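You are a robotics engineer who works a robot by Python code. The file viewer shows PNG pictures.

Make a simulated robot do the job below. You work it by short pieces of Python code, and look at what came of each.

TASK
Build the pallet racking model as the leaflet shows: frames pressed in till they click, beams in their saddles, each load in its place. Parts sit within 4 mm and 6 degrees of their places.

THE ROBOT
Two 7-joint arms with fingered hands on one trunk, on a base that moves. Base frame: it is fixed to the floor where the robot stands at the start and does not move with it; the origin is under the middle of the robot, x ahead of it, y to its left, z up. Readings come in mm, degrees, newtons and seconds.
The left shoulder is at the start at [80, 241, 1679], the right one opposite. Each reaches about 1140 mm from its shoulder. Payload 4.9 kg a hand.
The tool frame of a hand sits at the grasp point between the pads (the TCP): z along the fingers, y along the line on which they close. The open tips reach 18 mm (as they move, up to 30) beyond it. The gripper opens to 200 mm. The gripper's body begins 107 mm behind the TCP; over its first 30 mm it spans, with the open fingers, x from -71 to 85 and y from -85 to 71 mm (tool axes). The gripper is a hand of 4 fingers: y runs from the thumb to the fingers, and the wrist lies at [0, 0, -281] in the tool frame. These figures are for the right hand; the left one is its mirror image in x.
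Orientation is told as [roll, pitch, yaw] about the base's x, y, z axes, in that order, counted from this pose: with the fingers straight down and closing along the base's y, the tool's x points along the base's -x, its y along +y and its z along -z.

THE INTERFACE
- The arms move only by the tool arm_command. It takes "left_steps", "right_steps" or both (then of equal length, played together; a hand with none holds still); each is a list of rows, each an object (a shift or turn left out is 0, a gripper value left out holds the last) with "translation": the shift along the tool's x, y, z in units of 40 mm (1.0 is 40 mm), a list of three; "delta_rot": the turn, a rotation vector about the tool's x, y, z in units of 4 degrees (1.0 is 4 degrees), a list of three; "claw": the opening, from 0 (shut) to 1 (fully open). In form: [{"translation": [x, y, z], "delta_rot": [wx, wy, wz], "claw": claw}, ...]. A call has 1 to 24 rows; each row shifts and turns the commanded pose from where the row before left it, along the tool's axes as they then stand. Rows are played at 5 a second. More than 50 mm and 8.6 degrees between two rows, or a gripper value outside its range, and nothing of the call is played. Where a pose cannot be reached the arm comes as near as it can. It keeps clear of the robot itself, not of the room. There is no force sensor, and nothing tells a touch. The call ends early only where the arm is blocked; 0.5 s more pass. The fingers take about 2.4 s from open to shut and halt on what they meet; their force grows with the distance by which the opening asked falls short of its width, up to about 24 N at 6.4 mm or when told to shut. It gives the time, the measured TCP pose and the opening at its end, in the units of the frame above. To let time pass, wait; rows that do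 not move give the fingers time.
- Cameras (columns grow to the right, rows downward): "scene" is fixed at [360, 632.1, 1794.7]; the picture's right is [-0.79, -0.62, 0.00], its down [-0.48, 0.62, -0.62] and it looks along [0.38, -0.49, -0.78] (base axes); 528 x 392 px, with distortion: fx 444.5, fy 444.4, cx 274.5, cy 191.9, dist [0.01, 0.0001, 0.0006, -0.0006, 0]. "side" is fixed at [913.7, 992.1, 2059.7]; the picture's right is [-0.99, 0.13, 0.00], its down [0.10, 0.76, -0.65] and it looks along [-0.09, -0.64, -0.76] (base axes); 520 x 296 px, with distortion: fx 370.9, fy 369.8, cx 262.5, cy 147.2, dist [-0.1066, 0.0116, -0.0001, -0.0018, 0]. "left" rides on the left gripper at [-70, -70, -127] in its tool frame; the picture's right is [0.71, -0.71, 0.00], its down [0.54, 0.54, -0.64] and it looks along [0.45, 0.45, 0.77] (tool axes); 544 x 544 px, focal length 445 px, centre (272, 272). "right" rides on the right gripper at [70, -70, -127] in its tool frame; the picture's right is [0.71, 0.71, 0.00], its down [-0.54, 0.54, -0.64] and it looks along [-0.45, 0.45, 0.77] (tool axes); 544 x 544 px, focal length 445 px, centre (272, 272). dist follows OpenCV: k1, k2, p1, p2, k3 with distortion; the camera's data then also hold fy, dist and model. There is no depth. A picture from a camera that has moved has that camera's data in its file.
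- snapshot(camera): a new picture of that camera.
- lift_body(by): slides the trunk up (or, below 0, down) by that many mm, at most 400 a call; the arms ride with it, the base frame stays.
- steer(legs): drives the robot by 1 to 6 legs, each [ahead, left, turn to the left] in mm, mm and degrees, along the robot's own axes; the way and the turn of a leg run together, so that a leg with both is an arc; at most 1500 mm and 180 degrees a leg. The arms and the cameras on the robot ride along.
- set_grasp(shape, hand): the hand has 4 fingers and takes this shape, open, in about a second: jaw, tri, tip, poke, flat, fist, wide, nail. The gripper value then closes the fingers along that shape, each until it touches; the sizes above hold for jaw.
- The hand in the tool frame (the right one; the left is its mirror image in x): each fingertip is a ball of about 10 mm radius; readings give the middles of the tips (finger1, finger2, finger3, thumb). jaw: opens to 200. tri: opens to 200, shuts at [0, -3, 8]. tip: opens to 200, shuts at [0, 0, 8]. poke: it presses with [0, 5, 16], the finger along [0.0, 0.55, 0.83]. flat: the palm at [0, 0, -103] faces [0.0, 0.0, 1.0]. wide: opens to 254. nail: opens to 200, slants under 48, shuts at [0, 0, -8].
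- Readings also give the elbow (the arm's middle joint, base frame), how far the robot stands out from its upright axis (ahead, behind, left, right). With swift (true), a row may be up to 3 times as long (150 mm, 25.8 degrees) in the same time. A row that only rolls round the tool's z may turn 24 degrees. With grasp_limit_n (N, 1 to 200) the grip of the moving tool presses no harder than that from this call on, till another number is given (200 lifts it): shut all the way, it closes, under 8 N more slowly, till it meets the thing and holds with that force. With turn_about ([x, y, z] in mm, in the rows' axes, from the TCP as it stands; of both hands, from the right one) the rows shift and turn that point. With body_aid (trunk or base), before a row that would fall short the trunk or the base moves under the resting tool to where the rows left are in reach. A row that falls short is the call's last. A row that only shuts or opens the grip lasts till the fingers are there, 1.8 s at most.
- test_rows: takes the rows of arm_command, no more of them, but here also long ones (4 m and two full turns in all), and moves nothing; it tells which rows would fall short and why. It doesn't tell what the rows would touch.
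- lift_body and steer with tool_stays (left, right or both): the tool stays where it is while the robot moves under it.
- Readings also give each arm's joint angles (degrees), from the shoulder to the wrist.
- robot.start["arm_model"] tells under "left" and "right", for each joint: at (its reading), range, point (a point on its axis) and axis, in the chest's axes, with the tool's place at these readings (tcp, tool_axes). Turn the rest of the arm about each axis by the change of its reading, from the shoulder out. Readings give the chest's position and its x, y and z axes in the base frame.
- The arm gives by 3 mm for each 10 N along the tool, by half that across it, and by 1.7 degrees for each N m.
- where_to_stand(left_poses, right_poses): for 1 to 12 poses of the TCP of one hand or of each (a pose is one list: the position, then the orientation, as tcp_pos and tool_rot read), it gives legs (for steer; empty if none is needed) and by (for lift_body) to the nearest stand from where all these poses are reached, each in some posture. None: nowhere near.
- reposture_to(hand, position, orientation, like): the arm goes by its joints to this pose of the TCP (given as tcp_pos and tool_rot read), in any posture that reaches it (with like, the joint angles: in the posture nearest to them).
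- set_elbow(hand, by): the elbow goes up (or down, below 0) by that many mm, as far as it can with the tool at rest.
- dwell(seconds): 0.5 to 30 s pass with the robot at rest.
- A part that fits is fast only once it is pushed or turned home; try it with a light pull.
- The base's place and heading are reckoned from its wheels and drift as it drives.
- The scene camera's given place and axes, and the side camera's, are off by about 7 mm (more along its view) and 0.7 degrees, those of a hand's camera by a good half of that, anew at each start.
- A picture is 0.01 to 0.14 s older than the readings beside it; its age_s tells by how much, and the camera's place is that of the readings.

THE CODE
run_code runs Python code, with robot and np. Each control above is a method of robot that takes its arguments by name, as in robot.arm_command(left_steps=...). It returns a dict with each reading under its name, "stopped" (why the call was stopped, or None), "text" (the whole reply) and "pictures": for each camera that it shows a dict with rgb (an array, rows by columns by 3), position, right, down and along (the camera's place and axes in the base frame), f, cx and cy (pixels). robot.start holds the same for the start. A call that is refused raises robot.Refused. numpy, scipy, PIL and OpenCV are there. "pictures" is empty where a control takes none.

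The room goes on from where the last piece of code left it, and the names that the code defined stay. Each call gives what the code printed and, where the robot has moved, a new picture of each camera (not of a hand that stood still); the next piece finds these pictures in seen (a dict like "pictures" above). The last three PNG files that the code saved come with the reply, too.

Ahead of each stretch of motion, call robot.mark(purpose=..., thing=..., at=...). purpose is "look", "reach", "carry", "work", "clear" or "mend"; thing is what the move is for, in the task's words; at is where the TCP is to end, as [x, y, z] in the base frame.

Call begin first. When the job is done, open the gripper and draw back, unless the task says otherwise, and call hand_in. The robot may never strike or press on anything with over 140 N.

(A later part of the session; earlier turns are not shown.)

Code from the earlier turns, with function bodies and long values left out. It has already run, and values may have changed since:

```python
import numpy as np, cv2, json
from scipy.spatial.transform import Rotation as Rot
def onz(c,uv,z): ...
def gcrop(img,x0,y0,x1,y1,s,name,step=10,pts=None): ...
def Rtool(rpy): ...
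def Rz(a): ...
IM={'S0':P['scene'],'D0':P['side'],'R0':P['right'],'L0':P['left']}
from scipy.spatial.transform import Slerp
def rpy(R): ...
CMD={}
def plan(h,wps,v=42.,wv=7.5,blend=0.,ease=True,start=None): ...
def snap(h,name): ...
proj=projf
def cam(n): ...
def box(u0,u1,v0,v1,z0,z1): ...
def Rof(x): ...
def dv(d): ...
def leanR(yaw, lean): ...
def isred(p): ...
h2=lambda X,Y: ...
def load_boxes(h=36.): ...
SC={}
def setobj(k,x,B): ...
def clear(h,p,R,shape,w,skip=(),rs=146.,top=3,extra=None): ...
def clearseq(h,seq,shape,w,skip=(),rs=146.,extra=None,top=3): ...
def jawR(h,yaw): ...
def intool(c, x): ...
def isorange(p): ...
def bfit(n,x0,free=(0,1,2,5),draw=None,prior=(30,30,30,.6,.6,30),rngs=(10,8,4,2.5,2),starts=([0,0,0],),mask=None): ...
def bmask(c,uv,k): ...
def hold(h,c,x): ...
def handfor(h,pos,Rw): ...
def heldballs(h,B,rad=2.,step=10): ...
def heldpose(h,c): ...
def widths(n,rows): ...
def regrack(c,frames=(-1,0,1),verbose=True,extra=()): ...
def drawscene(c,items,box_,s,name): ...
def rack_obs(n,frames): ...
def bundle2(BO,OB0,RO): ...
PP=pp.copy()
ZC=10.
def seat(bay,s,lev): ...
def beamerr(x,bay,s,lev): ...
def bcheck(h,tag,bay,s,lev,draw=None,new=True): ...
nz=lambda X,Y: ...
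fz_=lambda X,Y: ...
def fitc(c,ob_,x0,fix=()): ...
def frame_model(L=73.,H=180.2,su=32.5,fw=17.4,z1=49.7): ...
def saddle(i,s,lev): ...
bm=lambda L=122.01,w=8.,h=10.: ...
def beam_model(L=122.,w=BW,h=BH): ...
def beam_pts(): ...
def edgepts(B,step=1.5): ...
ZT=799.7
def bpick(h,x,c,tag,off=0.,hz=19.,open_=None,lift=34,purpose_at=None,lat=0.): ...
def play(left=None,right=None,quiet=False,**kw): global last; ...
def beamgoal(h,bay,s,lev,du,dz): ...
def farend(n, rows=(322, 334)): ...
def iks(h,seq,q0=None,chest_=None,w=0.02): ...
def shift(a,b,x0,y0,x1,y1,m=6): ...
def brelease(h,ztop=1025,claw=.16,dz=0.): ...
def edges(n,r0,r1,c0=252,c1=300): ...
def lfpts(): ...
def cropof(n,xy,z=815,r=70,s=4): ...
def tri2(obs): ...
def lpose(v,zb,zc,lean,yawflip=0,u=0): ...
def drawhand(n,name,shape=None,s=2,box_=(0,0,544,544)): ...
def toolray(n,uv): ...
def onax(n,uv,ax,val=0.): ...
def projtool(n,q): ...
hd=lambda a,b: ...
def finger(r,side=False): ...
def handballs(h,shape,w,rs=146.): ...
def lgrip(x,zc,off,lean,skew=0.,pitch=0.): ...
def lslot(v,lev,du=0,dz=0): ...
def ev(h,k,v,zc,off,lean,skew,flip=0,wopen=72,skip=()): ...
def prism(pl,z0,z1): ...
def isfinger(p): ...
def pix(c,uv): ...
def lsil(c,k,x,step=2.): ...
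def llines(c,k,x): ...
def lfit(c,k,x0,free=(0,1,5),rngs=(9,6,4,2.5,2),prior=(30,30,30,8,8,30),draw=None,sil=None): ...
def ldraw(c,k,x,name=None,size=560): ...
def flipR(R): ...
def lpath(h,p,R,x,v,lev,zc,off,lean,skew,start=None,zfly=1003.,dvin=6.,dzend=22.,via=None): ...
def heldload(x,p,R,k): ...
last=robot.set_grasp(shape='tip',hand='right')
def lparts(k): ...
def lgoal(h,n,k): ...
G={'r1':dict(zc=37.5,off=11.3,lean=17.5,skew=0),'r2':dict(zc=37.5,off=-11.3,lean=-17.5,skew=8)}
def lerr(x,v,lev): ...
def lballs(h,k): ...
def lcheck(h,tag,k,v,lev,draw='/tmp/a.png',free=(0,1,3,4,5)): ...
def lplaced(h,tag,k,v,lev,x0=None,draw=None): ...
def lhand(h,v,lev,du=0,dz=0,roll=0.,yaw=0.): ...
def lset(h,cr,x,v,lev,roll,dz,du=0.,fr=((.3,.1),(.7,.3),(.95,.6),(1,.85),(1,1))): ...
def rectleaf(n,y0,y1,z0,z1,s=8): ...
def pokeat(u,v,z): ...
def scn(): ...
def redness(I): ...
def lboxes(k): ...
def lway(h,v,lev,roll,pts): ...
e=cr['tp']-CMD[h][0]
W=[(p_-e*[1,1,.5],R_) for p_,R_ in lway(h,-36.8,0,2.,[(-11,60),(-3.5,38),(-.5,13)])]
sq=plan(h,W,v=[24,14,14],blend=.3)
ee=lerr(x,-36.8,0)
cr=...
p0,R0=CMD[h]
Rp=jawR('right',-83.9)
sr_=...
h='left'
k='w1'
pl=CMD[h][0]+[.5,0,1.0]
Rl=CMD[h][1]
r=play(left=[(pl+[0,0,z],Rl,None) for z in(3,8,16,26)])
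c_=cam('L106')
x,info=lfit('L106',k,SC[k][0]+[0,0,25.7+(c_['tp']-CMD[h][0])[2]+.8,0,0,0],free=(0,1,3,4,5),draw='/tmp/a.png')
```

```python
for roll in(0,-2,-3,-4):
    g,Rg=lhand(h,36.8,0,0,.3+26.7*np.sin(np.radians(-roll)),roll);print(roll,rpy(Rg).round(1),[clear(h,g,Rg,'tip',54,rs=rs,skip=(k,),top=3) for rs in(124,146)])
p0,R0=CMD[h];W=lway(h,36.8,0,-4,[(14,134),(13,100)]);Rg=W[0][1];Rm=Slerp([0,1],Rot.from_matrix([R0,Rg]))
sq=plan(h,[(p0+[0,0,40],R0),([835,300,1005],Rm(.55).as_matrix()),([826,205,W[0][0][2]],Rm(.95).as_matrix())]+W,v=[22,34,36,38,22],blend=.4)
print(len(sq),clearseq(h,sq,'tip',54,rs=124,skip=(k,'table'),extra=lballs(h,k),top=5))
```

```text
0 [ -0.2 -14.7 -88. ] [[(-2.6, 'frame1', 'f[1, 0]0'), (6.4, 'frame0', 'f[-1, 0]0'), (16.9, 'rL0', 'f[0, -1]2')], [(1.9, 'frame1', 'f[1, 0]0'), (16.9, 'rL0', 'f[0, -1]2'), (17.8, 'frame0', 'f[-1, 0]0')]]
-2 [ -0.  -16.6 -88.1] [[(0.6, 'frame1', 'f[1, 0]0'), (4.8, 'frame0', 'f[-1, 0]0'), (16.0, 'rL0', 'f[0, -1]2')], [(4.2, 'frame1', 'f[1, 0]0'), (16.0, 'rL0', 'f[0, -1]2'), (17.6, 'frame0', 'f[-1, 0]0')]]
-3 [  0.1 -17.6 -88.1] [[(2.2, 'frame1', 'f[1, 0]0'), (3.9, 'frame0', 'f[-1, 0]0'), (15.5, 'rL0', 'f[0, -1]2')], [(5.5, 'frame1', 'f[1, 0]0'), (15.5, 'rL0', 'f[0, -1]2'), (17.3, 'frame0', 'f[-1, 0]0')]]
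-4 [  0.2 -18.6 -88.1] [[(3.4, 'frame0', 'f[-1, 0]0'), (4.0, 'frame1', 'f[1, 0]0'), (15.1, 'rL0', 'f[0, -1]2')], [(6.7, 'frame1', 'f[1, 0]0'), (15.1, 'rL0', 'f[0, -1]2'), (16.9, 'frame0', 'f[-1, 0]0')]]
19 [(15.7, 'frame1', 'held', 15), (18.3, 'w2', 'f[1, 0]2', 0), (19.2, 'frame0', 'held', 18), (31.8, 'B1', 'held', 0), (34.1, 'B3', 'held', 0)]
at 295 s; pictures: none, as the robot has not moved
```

```python
r=play(left=sq);print(r['left_fingertips']);del SC[k]
x,cr=lcheck(h,'107',k,36.8,0)
x2,info=lfit(cr,'r',SC['rL0'][0],rngs=(6,4,2.5,2));print('red',lerr(x2,94.9,0),info)
```

```text
t=299.3 l cmd [834.7, 35.2, 1018.0] err [0.8, 0.8, -0.4] [0.1, 0.1, 0.3] w 55.5 el [463, 289, 1166] q [14, 6, -37, 108, 21, -103, 31]
[[-123.6, 0.0, 1.8], [0.5, 35.8, 6.7], [124.3, -0.4, 1.2], [-0.2, -35.9, 7.9]]
  rack [209, 233, 298] [-0.38, 0.11, 0.08, -0.03, -0.06, -0.04] [0.13, 0.41, 0.51]
L107 fit [-1.7, 14.0, 99.5, -2.7, 2.3, 0.4] n=[109, 86] inl=149 med=0.39 | by hold [0.5, 13.4, 99.5, -3.9, -0.0, 0.3]
  rs [123.6 124.3] [(34.0, 'frame1', 'f[1, 0]1'), (52.2, 'frame0', 'f[0, 1]2')]
red [-0.2 -0.3  0.   0.   0.  -1.4] n=[32] inl=32 med=0.17
at 299 s; pictures: scene, left, side, a.png
```

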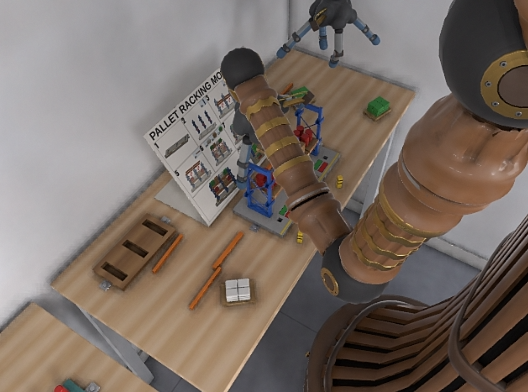

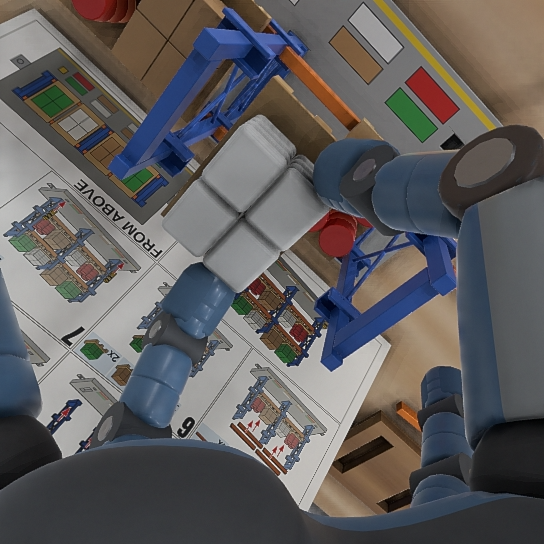

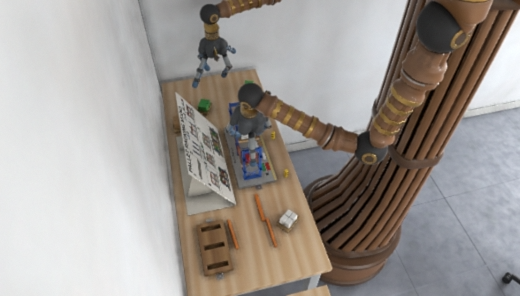

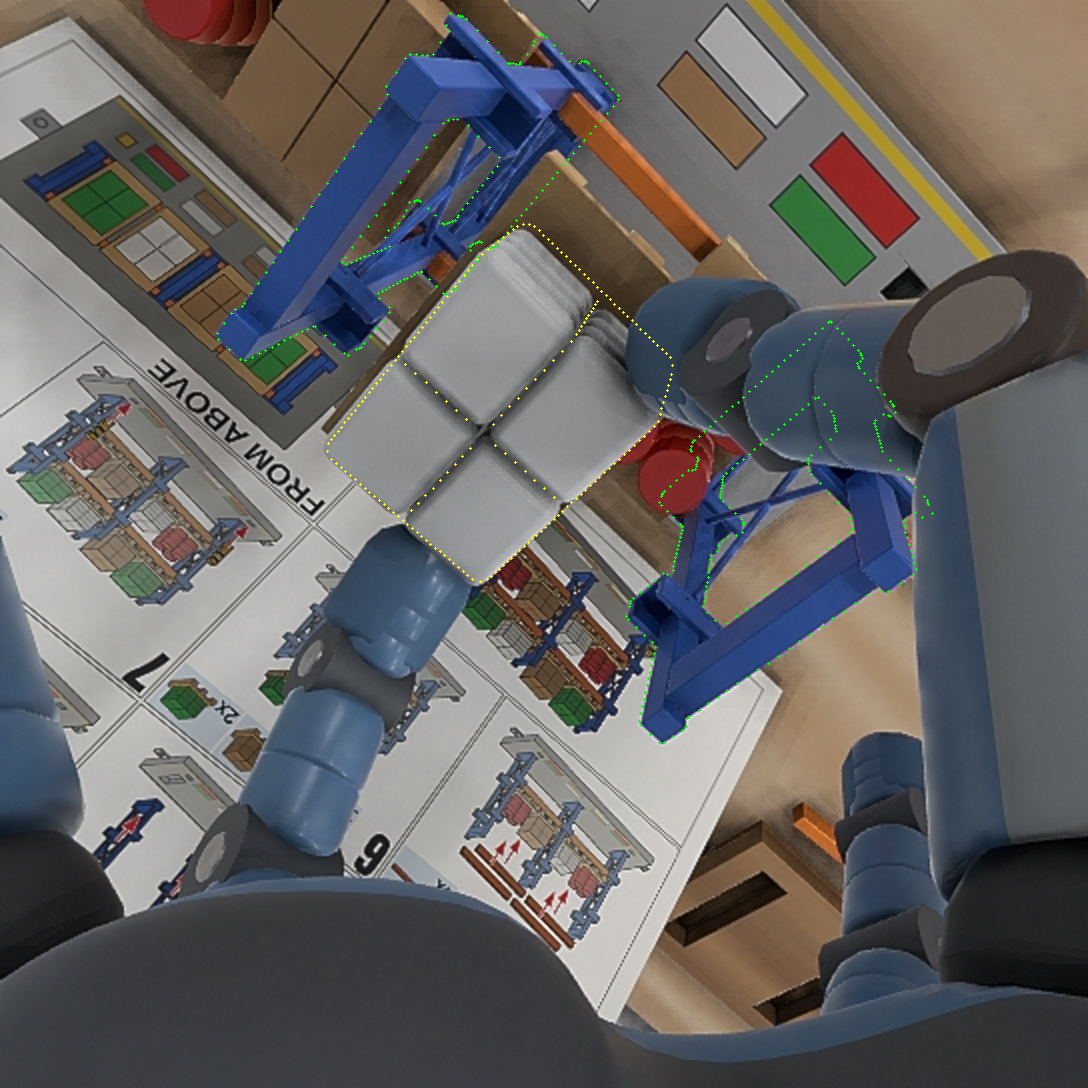

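```python
setobj('rL0',x2,lboxes('r'))
x,info=lfit(cr,k,heldpose(h,cr),free=(0,1,3,5),rngs=(4,3,2));print(lerr(x,36.8,0),info)
hold(h,cr,x);e=cr['tp']-CMD[h][0]
W=[(p_-e*[1,1,.5],R_) for p_,R_ in lway(h,36.8,0,-3.8,[(11,60),(3.5,38),(.3,14)])]
sq=plan(h,W,v=[22,14,14],blend=.3)
print(rpy(W[0][1]).round(1),clearseq(h,[(p_+e,R_,c_) for p_,R_,c_ in sq],'tip',54,rs=124,skip=('table',),extra=lballs(h,k),top=4))
r=play(left=sq);print(r['left_fingertips'])
x,cr=lcheck(h,'108',k,36.8,0,free=(0,1,3,5));x2,info=lfit(cr,'r',SC['rL0'][0],rngs=(4,2.5,2));print('red',lerr(x2,94.9,0),info)
```

```text
[-0.2 14.1 99.5 -2.4 -0.   0.1] n=[103, 86] inl=157 med=0.29
[  0.3 -19.9 -88. ] [(4.2, 'rL0', 'held', 3), (5.6, 'frame0', 'held', 5), (7.4, 'frame1', 'f[1, 0]0', 6), (12.1, 'beamLF0', 'held', 6)]
 t=301.2 l cmd [836.5, 22.4, 931.8] err [-1.1, -0.8, 0.0] [-0.1, 0.1, 0.1] w 55.5 el [448, 282, 1165] q [13, 4, -36, 97, 20, -91, 27]
[[-123.6, 0.0, 1.8], [0.5, 35.8, 6.7], [124.3, -0.4, 1.2], [-0.2, -35.9, 7.9]]
  rack [158, 278, 239] [-0.02, -0.05, -0.64, 0.16, -0.09, -0.04] [0.16, 0.52, 0.55]
L108 fit [-0.0, -0.1, 13.1, -4.1, -0.0, -0.2] n=[80, 86] inl=143 med=0.39 | by hold [0.1, 0.1, 13.1, -3.6, -0.0, 0.0]
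  rs [123.6 124.3] [(6.8, 'frame1', 'f[1, 0]0'), (12.0, 'frame0', 'f[-1, 0]1')]
red [ 0.2 -0.8  0.   0.   0.  -0.4] n=[141] inl=102 med=0.43
at 301 s; pictures: scene, left, side, a.png
```

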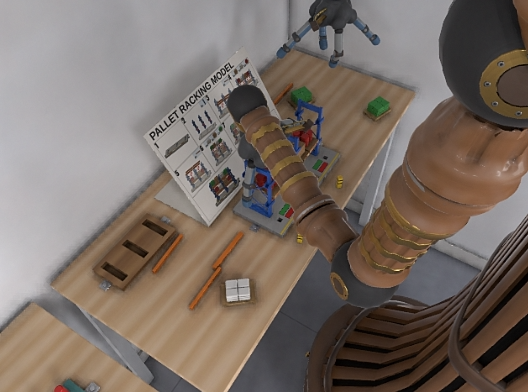

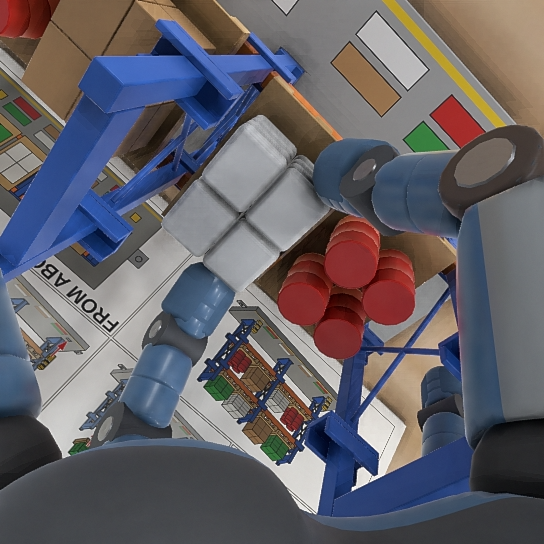

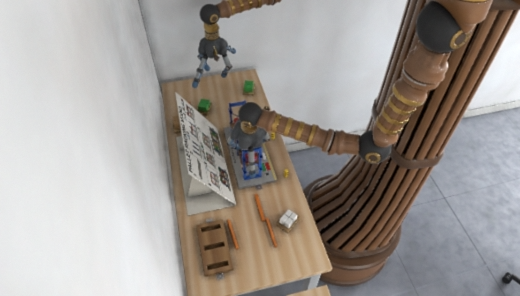

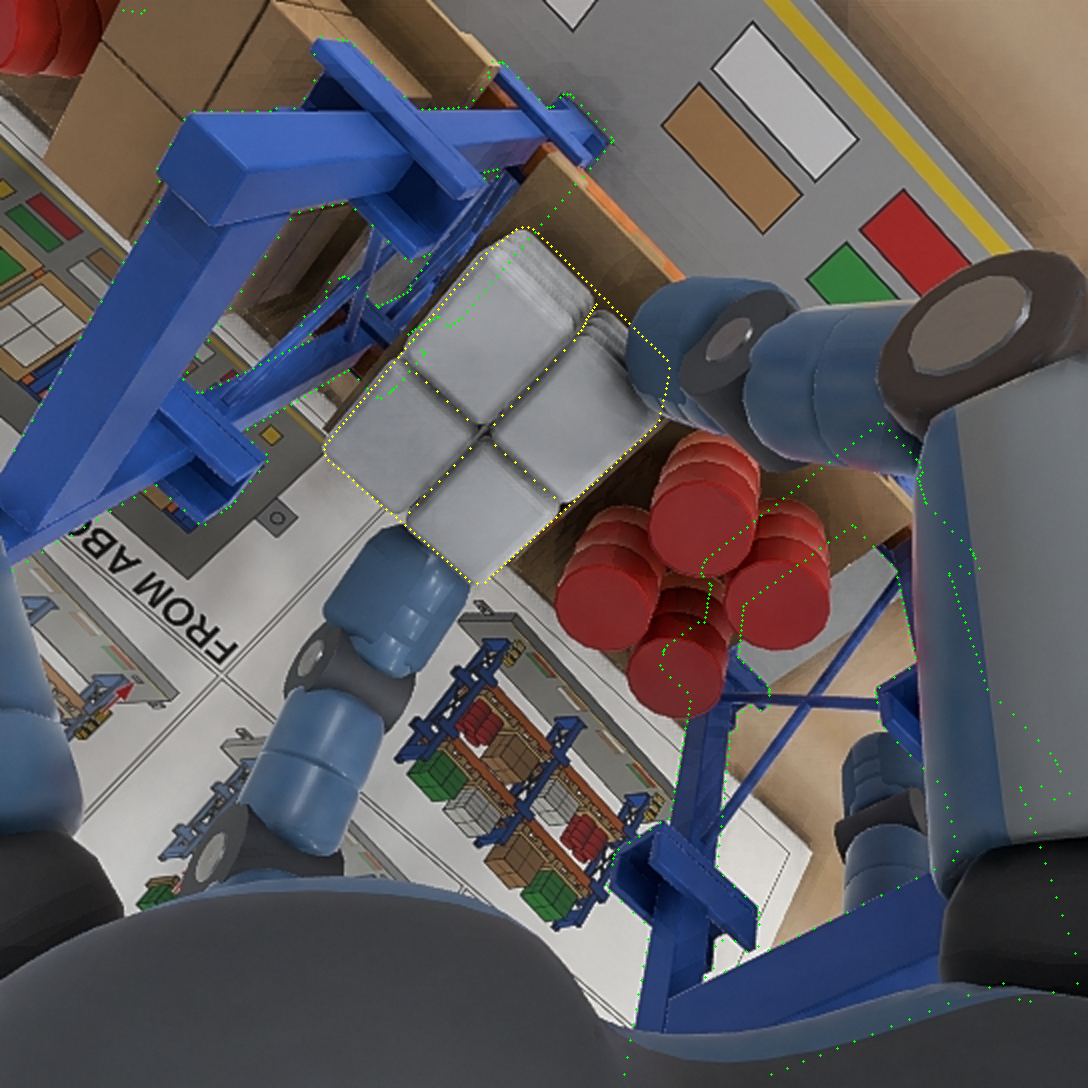

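```python
x[3:]=heldpose(h,cr)[3:]*.5+x[3:]*.5;hold(h,cr,x)
r=lset(h,cr,x,36.5,0,-3.5,1.8,fr=((.7,.2),(1,.5),(1,.8),(1,1)));print(r['left_fingertips'])
x,cr=lcheck(h,'109',k,36.8,0,draw=None,free=(0,1,3,5));print('true-cmd',((cr['tp']-CMD[h][0])@Rz(PP[3])).round(1))
ee=lerr(x,36.8,0)
if abs(ee[:2]).max()<1.8 and ee[2]<3.2:
    p0,R0=CMD[h];robot.mark(purpose='clear',thing='white load',at=(p0+[0,0,130]).tolist())
    r=play(left=[(p0,R0,.34),(p0,R0,None)],grasp_limit_n=200);print(r['left_fingertips'])
    x,cr=lplaced(h,'110',k,36.8,0,draw='/tmp/a.png');setobj('wL0',x,lboxes('w'));x2,info=lfit(cr,'r',SC['rL0'][0]);print('red',lerr(x2,94.9,0),info)
```

```text
final [(3.0, 'frame0', 'f[-1, 0]0'), (4.2, 'frame1', 'f[1, 0]0')]
 t=302.2 l cmd [836.5, 21.9, 920.6] err [0.6, -0.5, -1.5] [-0.4, 0.0, -0.0] w 55.5 el [448, 282, 1165] q [13, 4, -36, 96, 20, -90, 27]
[[-123.6, 0.0, 1.8], [0.5, 35.8, 6.7], [124.3, -0.4, 1.2], [-0.2, -35.9, 7.9]]
  rack [151, 304, 228] [-0.16, -0.25, -0.03, 0.1, -0.07, -0.05] [0.15, 0.54, 0.6]
L109 fit [0.3, -0.4, 2.0, -4.2, -0.0, -0.4] n=[88, 86] inl=152 med=0.32 | by hold [0.3, -0.5, 2.0, -3.9, -0.0, -0.1]
  rs [123.6 124.3] [(3.0, 'frame0', 'f[-1, 0]0'), (4.6, 'frame1', 'f[1, 0]0')]
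true-cmd [ 0.8  0.1 -1. ]
 t=303.9 l cmd [836.5, 21.9, 920.6] err [0.5, -0.4, -1.2] [-0.4, 0.0, -0.0] w 68.5 el [448, 282, 1165] q [13, 4, -36, 96, 20, -90, 27]
[[-141.8, 0.2, -9.5], [-0.1, 43.4, 7.6], [145.5, -0.4, -13.1], [0.5, -42.5, 7.6]]
  rack [137, 298, 260] [-0.05, -0.21, -0.02, 0.08, -0.06, -0.11] [0.14, 0.56, 0.44]
L110 on beams [0.4, 1.9, 0.0, 0.0, 0.0, -0.2] n=[85, 86] inl=141 med=0.38 | free [-2.2, 1.5, 0.9, -0.6, 3.6, -0.1] n=[86, 86] inl=154 med=0.16
red [ 0.3 -0.8  0.   0.   0.  -0.5] n=[164] inl=118 med=0.46
at 304 s; pictures: scene, left, side, a.png
```

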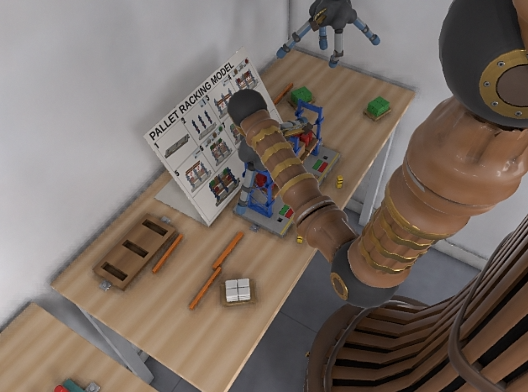

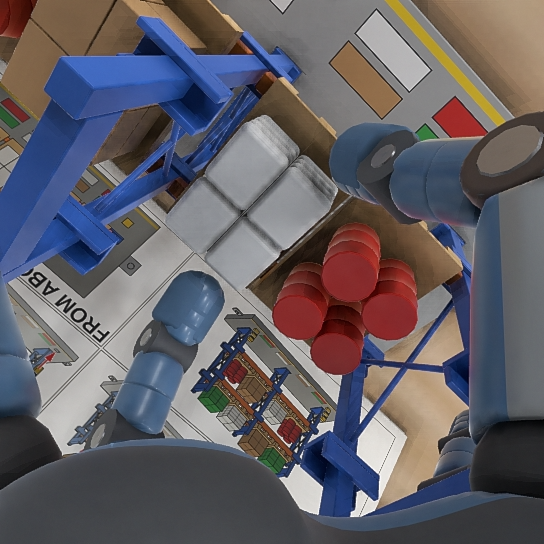

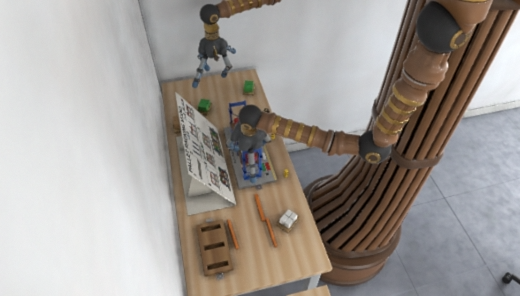

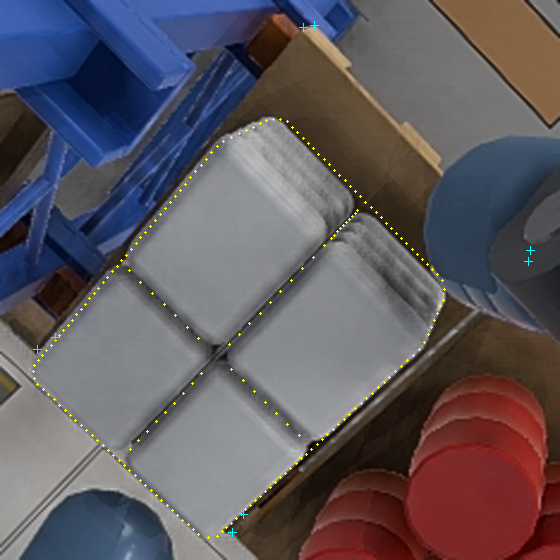

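```python
gcrop(IM['L106']['rgb'],0,0,220,270,4,'/tmp/a.png',step=20)
gcrop(IM['L76']['rgb'],0,0,220,200,4,'/tmp/b.png',step=20)
for n in('L106','L101','L100','L76'):
    xB,info,_=bfit(n,SC['B1'][0],free=(0,1,5),rngs=(5,3,2));print(n,xB.round(1),info)
```

```text
L106 [930.4 343.4 799.7   0.    0.   10.9] score=88 n=[99] med=0.12px sig=[0.03, 0.08, 0.0, 0.0, 0.0, 0.06]
L101 [930.2 342.4 799.7   0.    0.   11. ] score=89 n=[98] med=0.13px sig=[0.03, 0.06, 0.0, 0.0, 0.0, 0.05]
L100 [929.4 342.7 799.7   0.    0.   10.9] score=79 n=[96] med=0.15px sig=[0.04, 0.08, 0.0, 0.0, 0.0, 0.07]
L76 [930.5 343.7 799.7   0.    0.   11. ] score=80 n=[90] med=0.17px sig=[0.05, 0.09, 0.0, 0.0, 0.0, 0.09]
at 304 s; pictures: a.png, b.png
```

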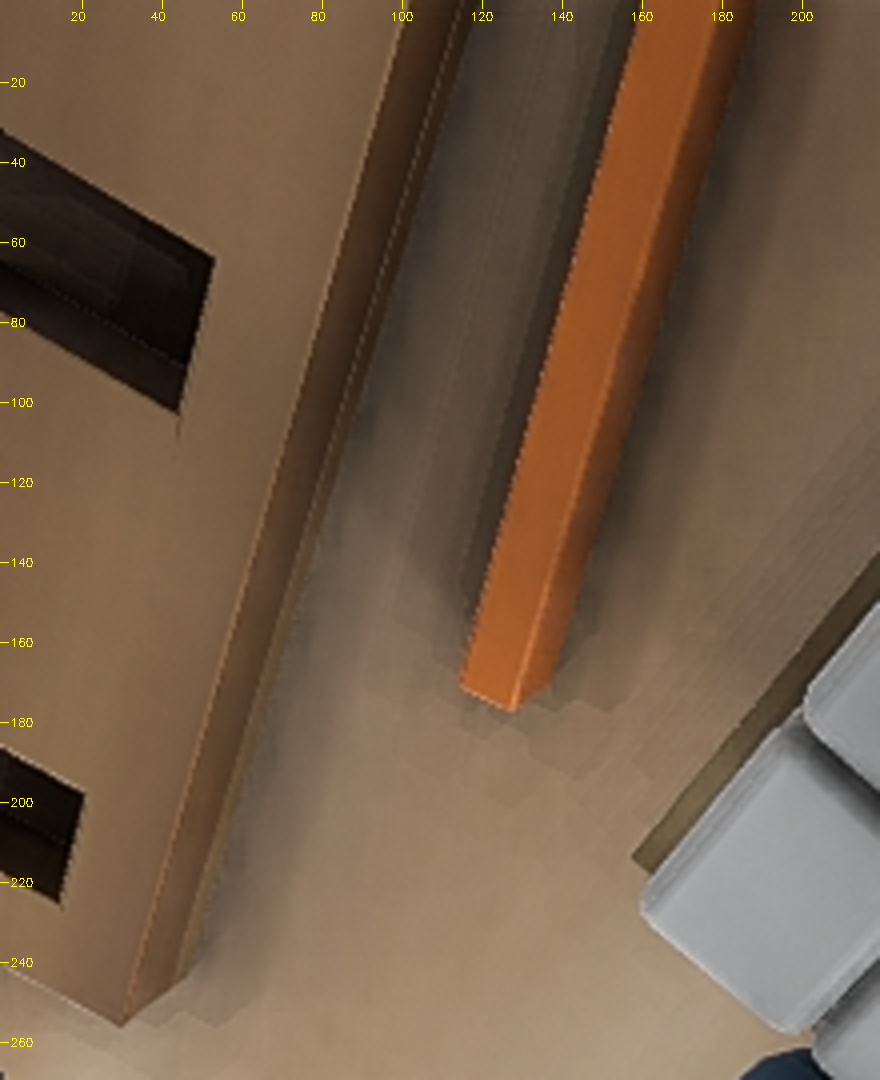

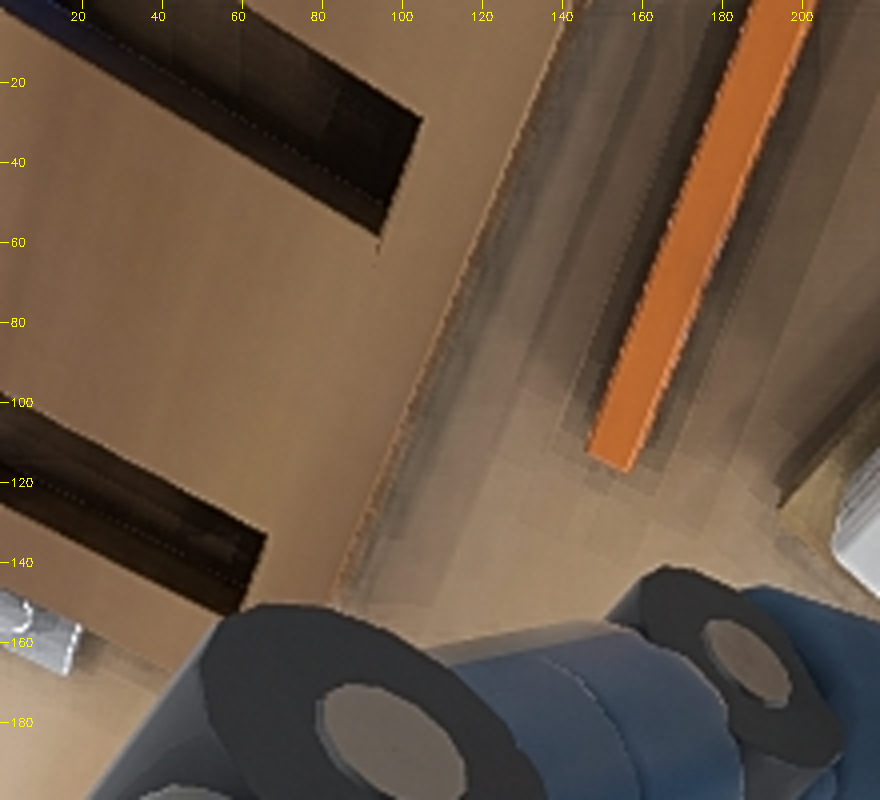

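```python
for n,pts in(('L106',[[116.5,0],[81.5,125],[45.5,244]]),('L76',[[146.5,0],[118,68],[85,148]])):
    xB=bfit(n,SC['B1'][0],free=(0,1,5),rngs=(5,3,2))[0];print(n,((onz(cam(n),np.array(pts,float),ZT)-xB[:3])@Rof(xB)).round(1).tolist())
xB=bfit('L106',SC['B1'][0],free=(0,1,5),rngs=(5,3,2))[0]
for z in(12,14.3,16,18,20): print(z,((onz(cam('L106'),np.array([[99.5,0],[29.5,255.5]]),ZT+z)-xB[:3])@Rof(xB)).round(1).tolist())
for n in('L101','L99','L85'):
    xB2,info,_=bfit(n,SC['B2'][0],free=(0,1,5),rngs=(5,3,2));print(n,xB2.round(1),info)
for off in(0,-8,-12,-16):
    for w_ in(26,30,34):
        g=SC['B2'][0][:3]+Rof(SC['B2'][0])@[0,off,19];print(off,w_,clear('left',g,jawR('left',97.8),'jaw',w_,skip=('table','B2'),top=2),end=' ')
    print()
```

```text
L106 [[25.9, -10.1, 0.0], [29.4, 51.6, 0.0], [35.5, 133.7, 0.0]]
L76 [[25.8, 1.6, 0.0], [29.5, 47.0, 0.0], [34.5, 112.2, 0.0]]
12 [[27.5, -9.3, 12.0], [37.5, 136.4, 12.0]]
14.3 [[26.4, -9.8, 14.3], [36.3, 134.2, 14.3]]
16 [[25.6, -10.2, 16.0], [35.4, 132.7, 16.0]]
18 [[24.6, -10.6, 18.0], [34.4, 130.8, 18.0]]
20 [[23.7, -11.1, 20.0], [33.4, 128.9, 20.0]]
L101 [788.1 352.5 799.7   0.    0.    7.8] score=99 n=[113] med=0.12px sig=[0.03, 0.08, 0.0, 0.0, 0.0, 0.05]
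L99 [787.  354.3 799.7   0.    0.    7.8] score=125 n=[136] med=0.16px sig=[0.03, 0.07, 0.0, 0.0, 0.0, 0.04]
L85 [788.1 354.2 799.7   0.    0.    7.9] score=117 n=[123] med=0.08px sig=[0.04, 0.1, 0.0, 0.0, 0.0, 0.06]
0 26 [(-1.6, 'w2', 'f[0, -1]1'), (25.0, 'B3', 'f[-1, 0]1')] 0 30 [(-2.1, 'w2', 'f[0, -1]1'), (24.0, 'B3', 'f[-1, 0]2')] 0 34 [(-2.3, 'w2', 'f[0, -1]1'), (23.0, 'B3', 'f[-1, 0]2')] 
-8 26 [(1.1, 'w2', 'f[0, -1]2'), (18.1, 'B3', 'f[-1, 0]2')] -8 30 [(0.2, 'w2', 'f[0, -1]2'), (17.2, 'B3', 'f[-1, 0]2')] -8 34 [(-0.5, 'w2', 'f[0, -1]2'), (16.2, 'B3', 'f[-1, 0]2')] 
-12 26 [(2.1, 'w2', 'f[0, -1]2'), (14.8, 'B3', 'f[-1, 0]2')] -12 30 [(1.6, 'w2', 'f[0, -1]2'), (13.7, 'B3', 'f[-1, 0]2')] -12 34 [(0.9, 'w2', 'f[0, -1]2'), (12.7, 'B3', 'f[-1, 0]2')] 
-16 26 [(3.9, 'w2', 'f[0, -1]2'), (11.3, 'B3', 'f[-1, 0]2')] -16 30 [(3.5, 'w2', 'f[0, -1]2'), (10.3, 'B3', 'f[-1, 0]2')] -16 34 [(3.3, 'w2', 'f[0, -1]2'), (9.4, 'B3', 'f[-1, 0]2')]
at 304 s; pictures: none, as the robot has not moved
```

```python
h='left';p0,R0=CMD[h];print(p0,last['left_tcp_pos'],last['left_grip_width'])
sq=plan(h,[(p0+dv([0,2,14]),R0),(p0+dv([0,8,60]),R0),(p0+dv([0,22,132]),leanR(PP[3]+5,8))],v=[12,24,30],blend=.4)
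print(len(sq),clearseq(h,sq,'tip',67,rs=143,top=4))
robot.mark(purpose='clear',thing='white load',at=sq[-1][0].tolist())
r=play(left=sq)
snap(h,'L111');cr=regrack(cam('L111'))
for kk,t,vv in(('wL0','w',36.8),('rL0','r',94.9),('bR0','b',-36.8)):
    try:
        x,info=lfit(cr,t,SC[kk][0],rngs=(4,2.5,2));print(kk,lerr(x,vv,0),info)
    except Exception as e_: print(kk,e_)
```

```text
[836.54066658  21.9429518  920.63235644] [837.0, 21.5, 919.4] 68.5
7 [(4.4, 'wL0', 'f[0, 1]2', 0), (8.1, 'frame1', 'f[1, 0]0', 0), (17.7, 'frame0', 'f[-1, 0]0', 0), (18.6, 'rL0', 'f[0, -1]2', 0)]
 t=305.8 l cmd [834.0, 43.8, 1052.6] err [-0.2, -1.1, -1.3] [-0.1, -0.2, 0.4] w 68.5 el [496, 281, 1171] q [8, 10, -37, 110, 13, -112, 46]
  rack [150, 257, 282] [-0.18, -0.25, 0.81, 0.06, -0.06, -0.04] [0.08, 0.36, 0.45]
wL0 [ 0.2  2.2  0.   0.   0.  -0.1] n=[77, 86] inl=156 med=0.29
rL0 [ 0.  -0.5  0.   0.   0.  -0.8] n=[97] inl=72 med=0.42
bR0 [-0.1 -0.7  0.   0.   0.  -0.2] n=[4] inl=7 med=0.00
at 306 s; pictures: scene, left, side
```

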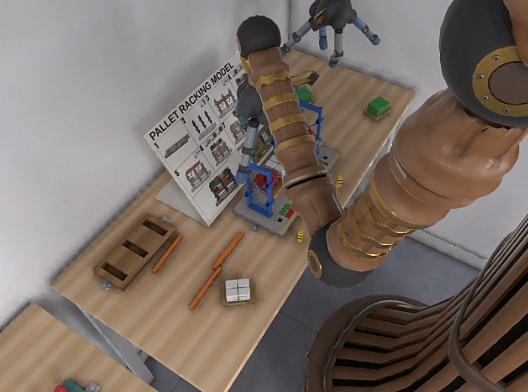

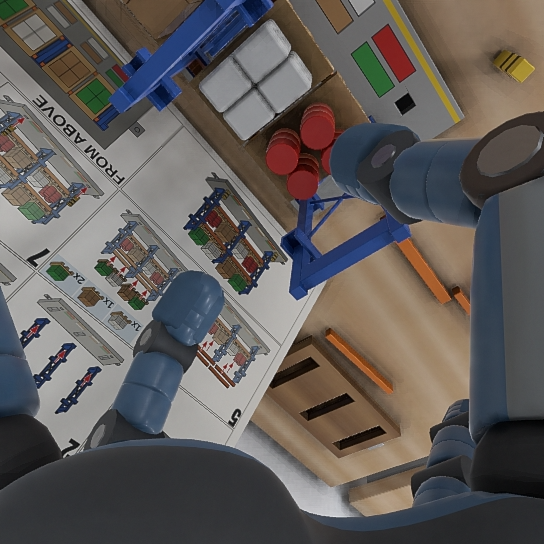

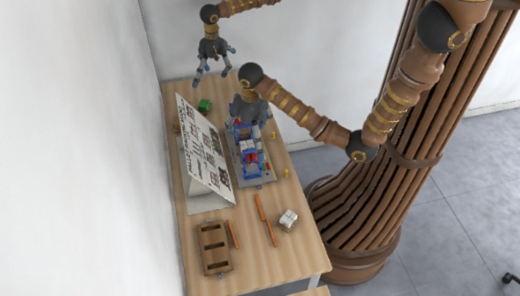

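```python
setobj('B1',[930.2,343.3,ZT,0,0,10.9],beam_model());setobj('B2',[787.8,353.8,ZT,0,0,7.8],beam_model())
SC['plate'][1][3]=box(156.5,254,301,502,-15,1.5)
p0,R0=CMD[h];Rg=jawR('left',100.9);g=SC['B1'][0][:3]+Rof(SC['B1'][0])@[-.5,10,60]
sq=plan(h,[([850,200,1040],Rtool([0,0,-48]),.122),(g+[-12,-6,70],Rg),(g,Rg)],v=[40,38,24],blend=.6)
print(len(sq),clearseq(h,sq,'jaw',np.maximum(24,200-15*np.arange(len(sq))),top=4),clear(h,g-[0,0,41],Rg,'jaw',24,skip=('table','B1')))
robot.mark(purpose='reach',thing='beam',at=(g-[0,0,41]).tolist())
last=robot.set_grasp(shape='jaw',hand='left')
r=play(left=sq,grasp_limit_n=200);print(r['left_fingertips'])
snap(h,'L112');x,info,c=bfit('L112',SC['B1'][0],free=(0,1,5),draw='/tmp/a.png',starts=([0,0,0],[3,0,0],[-3,0,0]));print(x.round(1),info,intool(c,x))
```

```text
14 [(28.0, 'plate', 'f[-1, 0]2', 13), (32.3, 'B1', 'f[-1, 0]2', 13), (37.9, 'frame1', 'f[0, -1]2', 3), (42.1, 'table', 'f[1, 0]2', 13)] [(-4.0, 'plate', 'f[-1, 0]2'), (30.9, 'leaflet', 'cam'), (82.1, 'B3', 'f[0, -1]1')]
 t=310.6 l cmd [927.8, 353.0, 859.7] err [-0.6, 1.6, -1.5] [0.0, 0.0, 0.2] w 23.3 el [516, 395, 1193] q [50, 19, -59, 78, 16, -88, 63]
[[-19.0, -1.0, 7.3], [0.3, 18.2, 6.6], [18.2, 1.2, 7.0], [-0.2, -21.3, 8.4]]
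[929.7 343.3 799.7   0.    0.   11.1] score=102 n=[151] med=0.44px sig=[0.03, 0.08, 0.0, 0.0, 0.0, 0.04] [0.1, 11.3, 58.2]
at 311 s; pictures: scene, left, side, a.png
```

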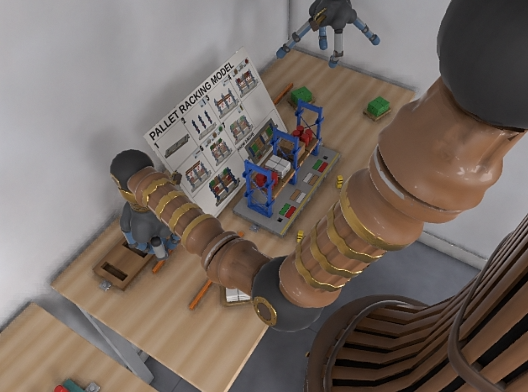

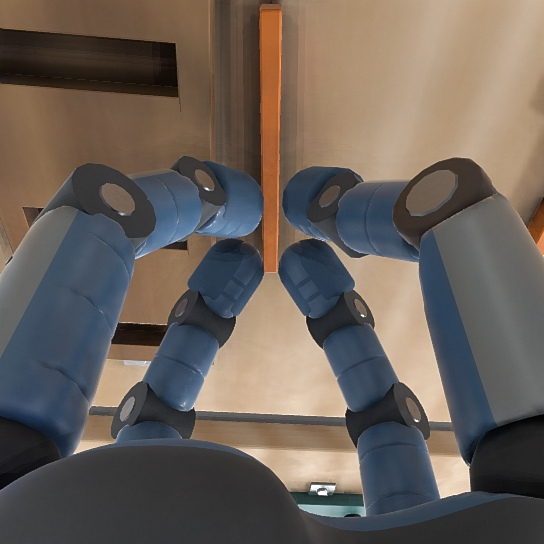

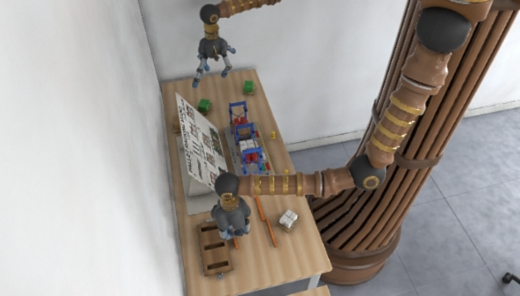

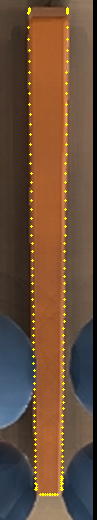

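```python
r_=robot.snapshot(camera='left');print({k_:r_[k_] for k_ in r_ if k_ in('left_fingertips','left_grip_width','time')})
I=r_['pictures']['left']['rgb'];gcrop(I,200,150,350,330,5,'/tmp/a.png')
```

```text
{}
at 311 s; pictures: a.png
```

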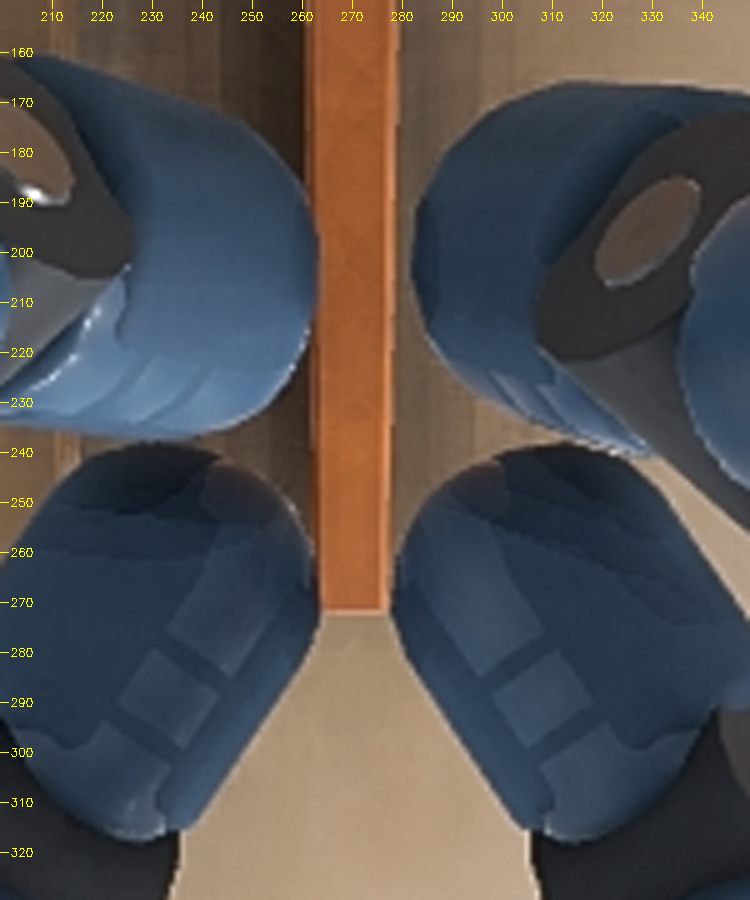

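```python
t=np.array(intool(c,x));p,R=CMD[h]
g=p+Rof(x)@np.array([-t[0]-1.2,-t[1]+13,0]);g[2]=ZT+35+.8
r=play(left=[(p+(g-p)*f,R,.14) for f in(.3,.7,1,1)]);print(r['left_fingertips'])
snap(h,'L113');x,info,c=bfit('L113',x,free=(0,1,5),rngs=(4,2.5,2),mask=lambda c,uv,k:abs(beam_pts()[0][k,1]-25)>32);print(x.round(1),info,intool(c,x))
tips=np.array(r['left_fingertips']);print(((c['tp']+tips@c['tR'].T-x[:3])@Rof(x)).round(1))
gcrop(c['rgb'],170,130,370,340,4,'/tmp/a.png')
```

```text
t=311.7 l cmd [926.2, 354.4, 835.5] err [-1.2, 0.2, -0.9] [-0.2, 0.0, 0.3] w 28.9 el [512, 393, 1191] q [49, 19, -58, 75, 16, -85, 63]
[[-24.2, -0.8, 7.7], [-0.1, 24.4, 7.8], [23.8, -0.1, 8.2], [0.4, -24.9, 8.1]]
[929.4 343.4 799.7   0.    0.   10.6] score=62 n=[101] med=0.53px sig=[0.04, 0.07, 0.0, 0.0, 0.0, 0.05] [-1.9, 12.5, 34.5]
[[ 14.8  -5.   26.8]
 [ 15.2  29.9  26.6]
 [-19.   29.1  26.2]
 [-19.6  -5.   26.4]]
at 312 s; pictures: scene, left, side, a.png
```

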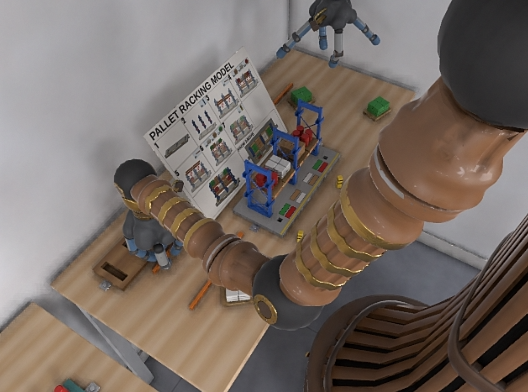

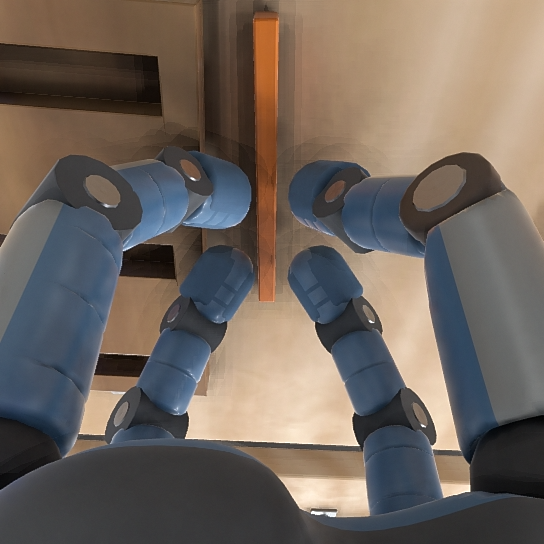

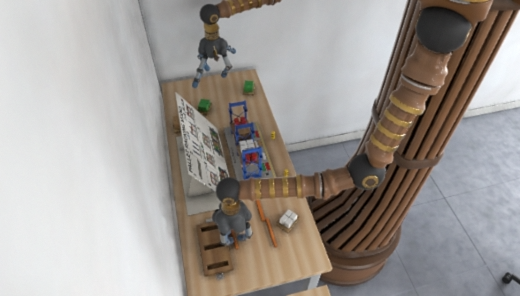

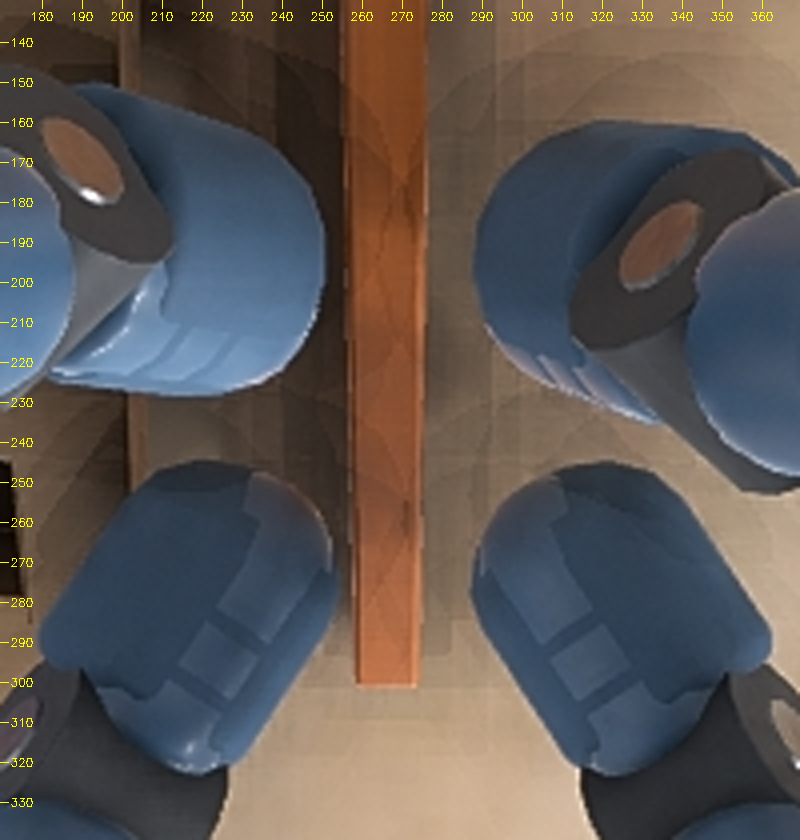

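```python
p,R=CMD[h];g=p+[0,0,-13.3]+Rof(x)@[.2,0,0]
r=play(left=[(p+(g-p)*f,R,None) for f in(.4,.75,1)]);print(r['left_fingertips'])
g2=g+[0,0,-.8]
r=play(left=[(g2,R,0.),(g2,R,None),(g2,R,None)],grasp_limit_n=3);print(r['left_fingertips'])
m,yaw,gap=seat(1,1,1);robot.mark(purpose='carry',thing='beam',at=(m+[0,0,20]).tolist())
r=play(left=[(g2+Rof(x)@[-a,0,z],R,None) for a,z in((.5,3),(2,9),(4,17),(6,26),(8,34))]);print(r['left_fingertips'])
snap(h,'L114');c=cam('L114');off=12.5
xh,info,c=bfit(c,np.r_[c['tp']-Rof(x)@[0,off,20.5],0,0,x[5]],mask=lambda c,uv,k:abs(beam_pts()[0][k,1]-off)>27,draw='/tmp/a.png');print(xh.round(1).tolist(),intool(c,xh),info[:32]);hold(h,c,xh);del SC['B1']
```

```text
t=312.7 l cmd [926.4, 354.5, 822.2] err [-1.6, -0.7, 0.0] [-0.1, -0.2, 0.3] w 28.2 el [515, 391, 1190] q [48, 19, -58, 73, 16, -83, 62]
[[-21.0, -1.4, 7.4], [-0.1, 24.4, 7.8], [23.8, -0.1, 8.2], [0.4, -24.9, 8.1]]
 t=313.9 l cmd [926.4, 354.5, 821.4] err [-0.8, 0.2, -2.1] [-0.1, -0.1, 0.3] w 13.6 el [513, 388, 1188] q [48, 19, -58, 73, 16, -83, 63]
[[-15.5, 0.7, 8.1], [-0.1, 16.4, 7.8], [16.0, -1.7, 6.8], [0.0, -15.6, 8.1]]
 t=315.4 l cmd [918.5, 353.0, 855.4] err [-0.7, -0.9, -1.7] [-0.1, -0.0, 0.3] w 14.0 el [500, 383, 1185] q [51, 16, -58, 80, 14, -88, 62]
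[[-15.5, 0.7, 8.1], [-0.1, 16.4, 7.8], [16.0, -1.7, 6.8], [0.0, -15.6, 8.1]]
[921.8, 333.5, 842.1, 0.0, 0.0, 12.4] [0.2, 19.7, 11.6] score=78 n=[105] med=0.29px sig=
at 315 s; pictures: scene, left, side, a.png
```

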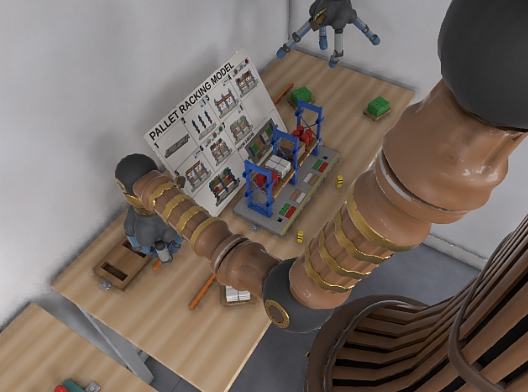

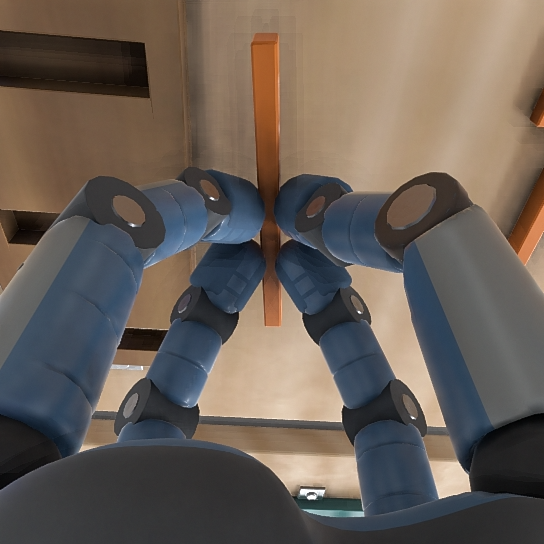

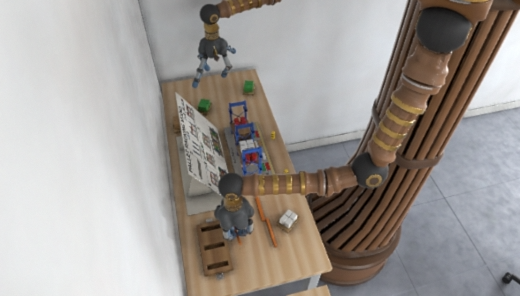

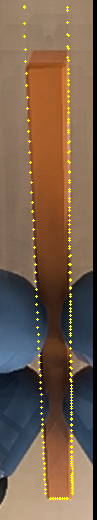

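```python
mk_=lambda c,uv,k:abs(beam_pts()[0][k,1]-off)>27
x0=np.r_[c['tp']-Rof(x)@[0,off,20],0,0,12.2]
xa,info,_=bfit(c,x0,free=(0,1,5),mask=mk_,rngs=(5,3,2));print(intool(c,xa),xa.round(1),info)
xb_,info,_=bfit(c,xa,mask=mk_,rngs=(3,2,2));print(intool(c,xb_),xb_.round(1),info)
xc,info,_=bfit(c,xb_,free=range(6),prior=(30,30,30,5,10,30),mask=mk_,rngs=(2.5,2,2));print(intool(c,xc),xc.round(1),info)
cor=lambda x_:proj(c,np.array([x_[:3]+Rof(x_)@[a,b,z] for a in(-3.8,3.8) for b in (-61,61) for z in(0,11.3)]))
gcrop(c['rgb'],235,20,300,75,10,'/tmp/a.png',pts=cor(xb_));gcrop(c['rgb'],245,285,300,340,10,'/tmp/b.png',pts=cor(xb_))
```

```text
[0.1, 10.6, 20.0] [919.9 342.4 833.6   0.    0.   12.4] score=73 n=[120] med=0.37px sig=[0.03, 0.08, 0.0, 0.0, 0.0, 0.03]
[0.2, 19.8, 11.5] [921.8 333.4 842.2   0.    0.   12.4] score=78 n=[105] med=0.31px sig=[0.19, 0.94, 0.89, 0.0, 0.0, 0.04]
[0.1, 10.0, 15.8] [ 9.199e+02  3.417e+02  8.387e+02 -4.800e+00  7.000e-01  1.230e+01] score=103 n=[118] med=0.15px sig=[0.08, 0.35, 0.67, 0.5, 0.29, 0.03]
at 315 s; pictures: a.png, b.png
```

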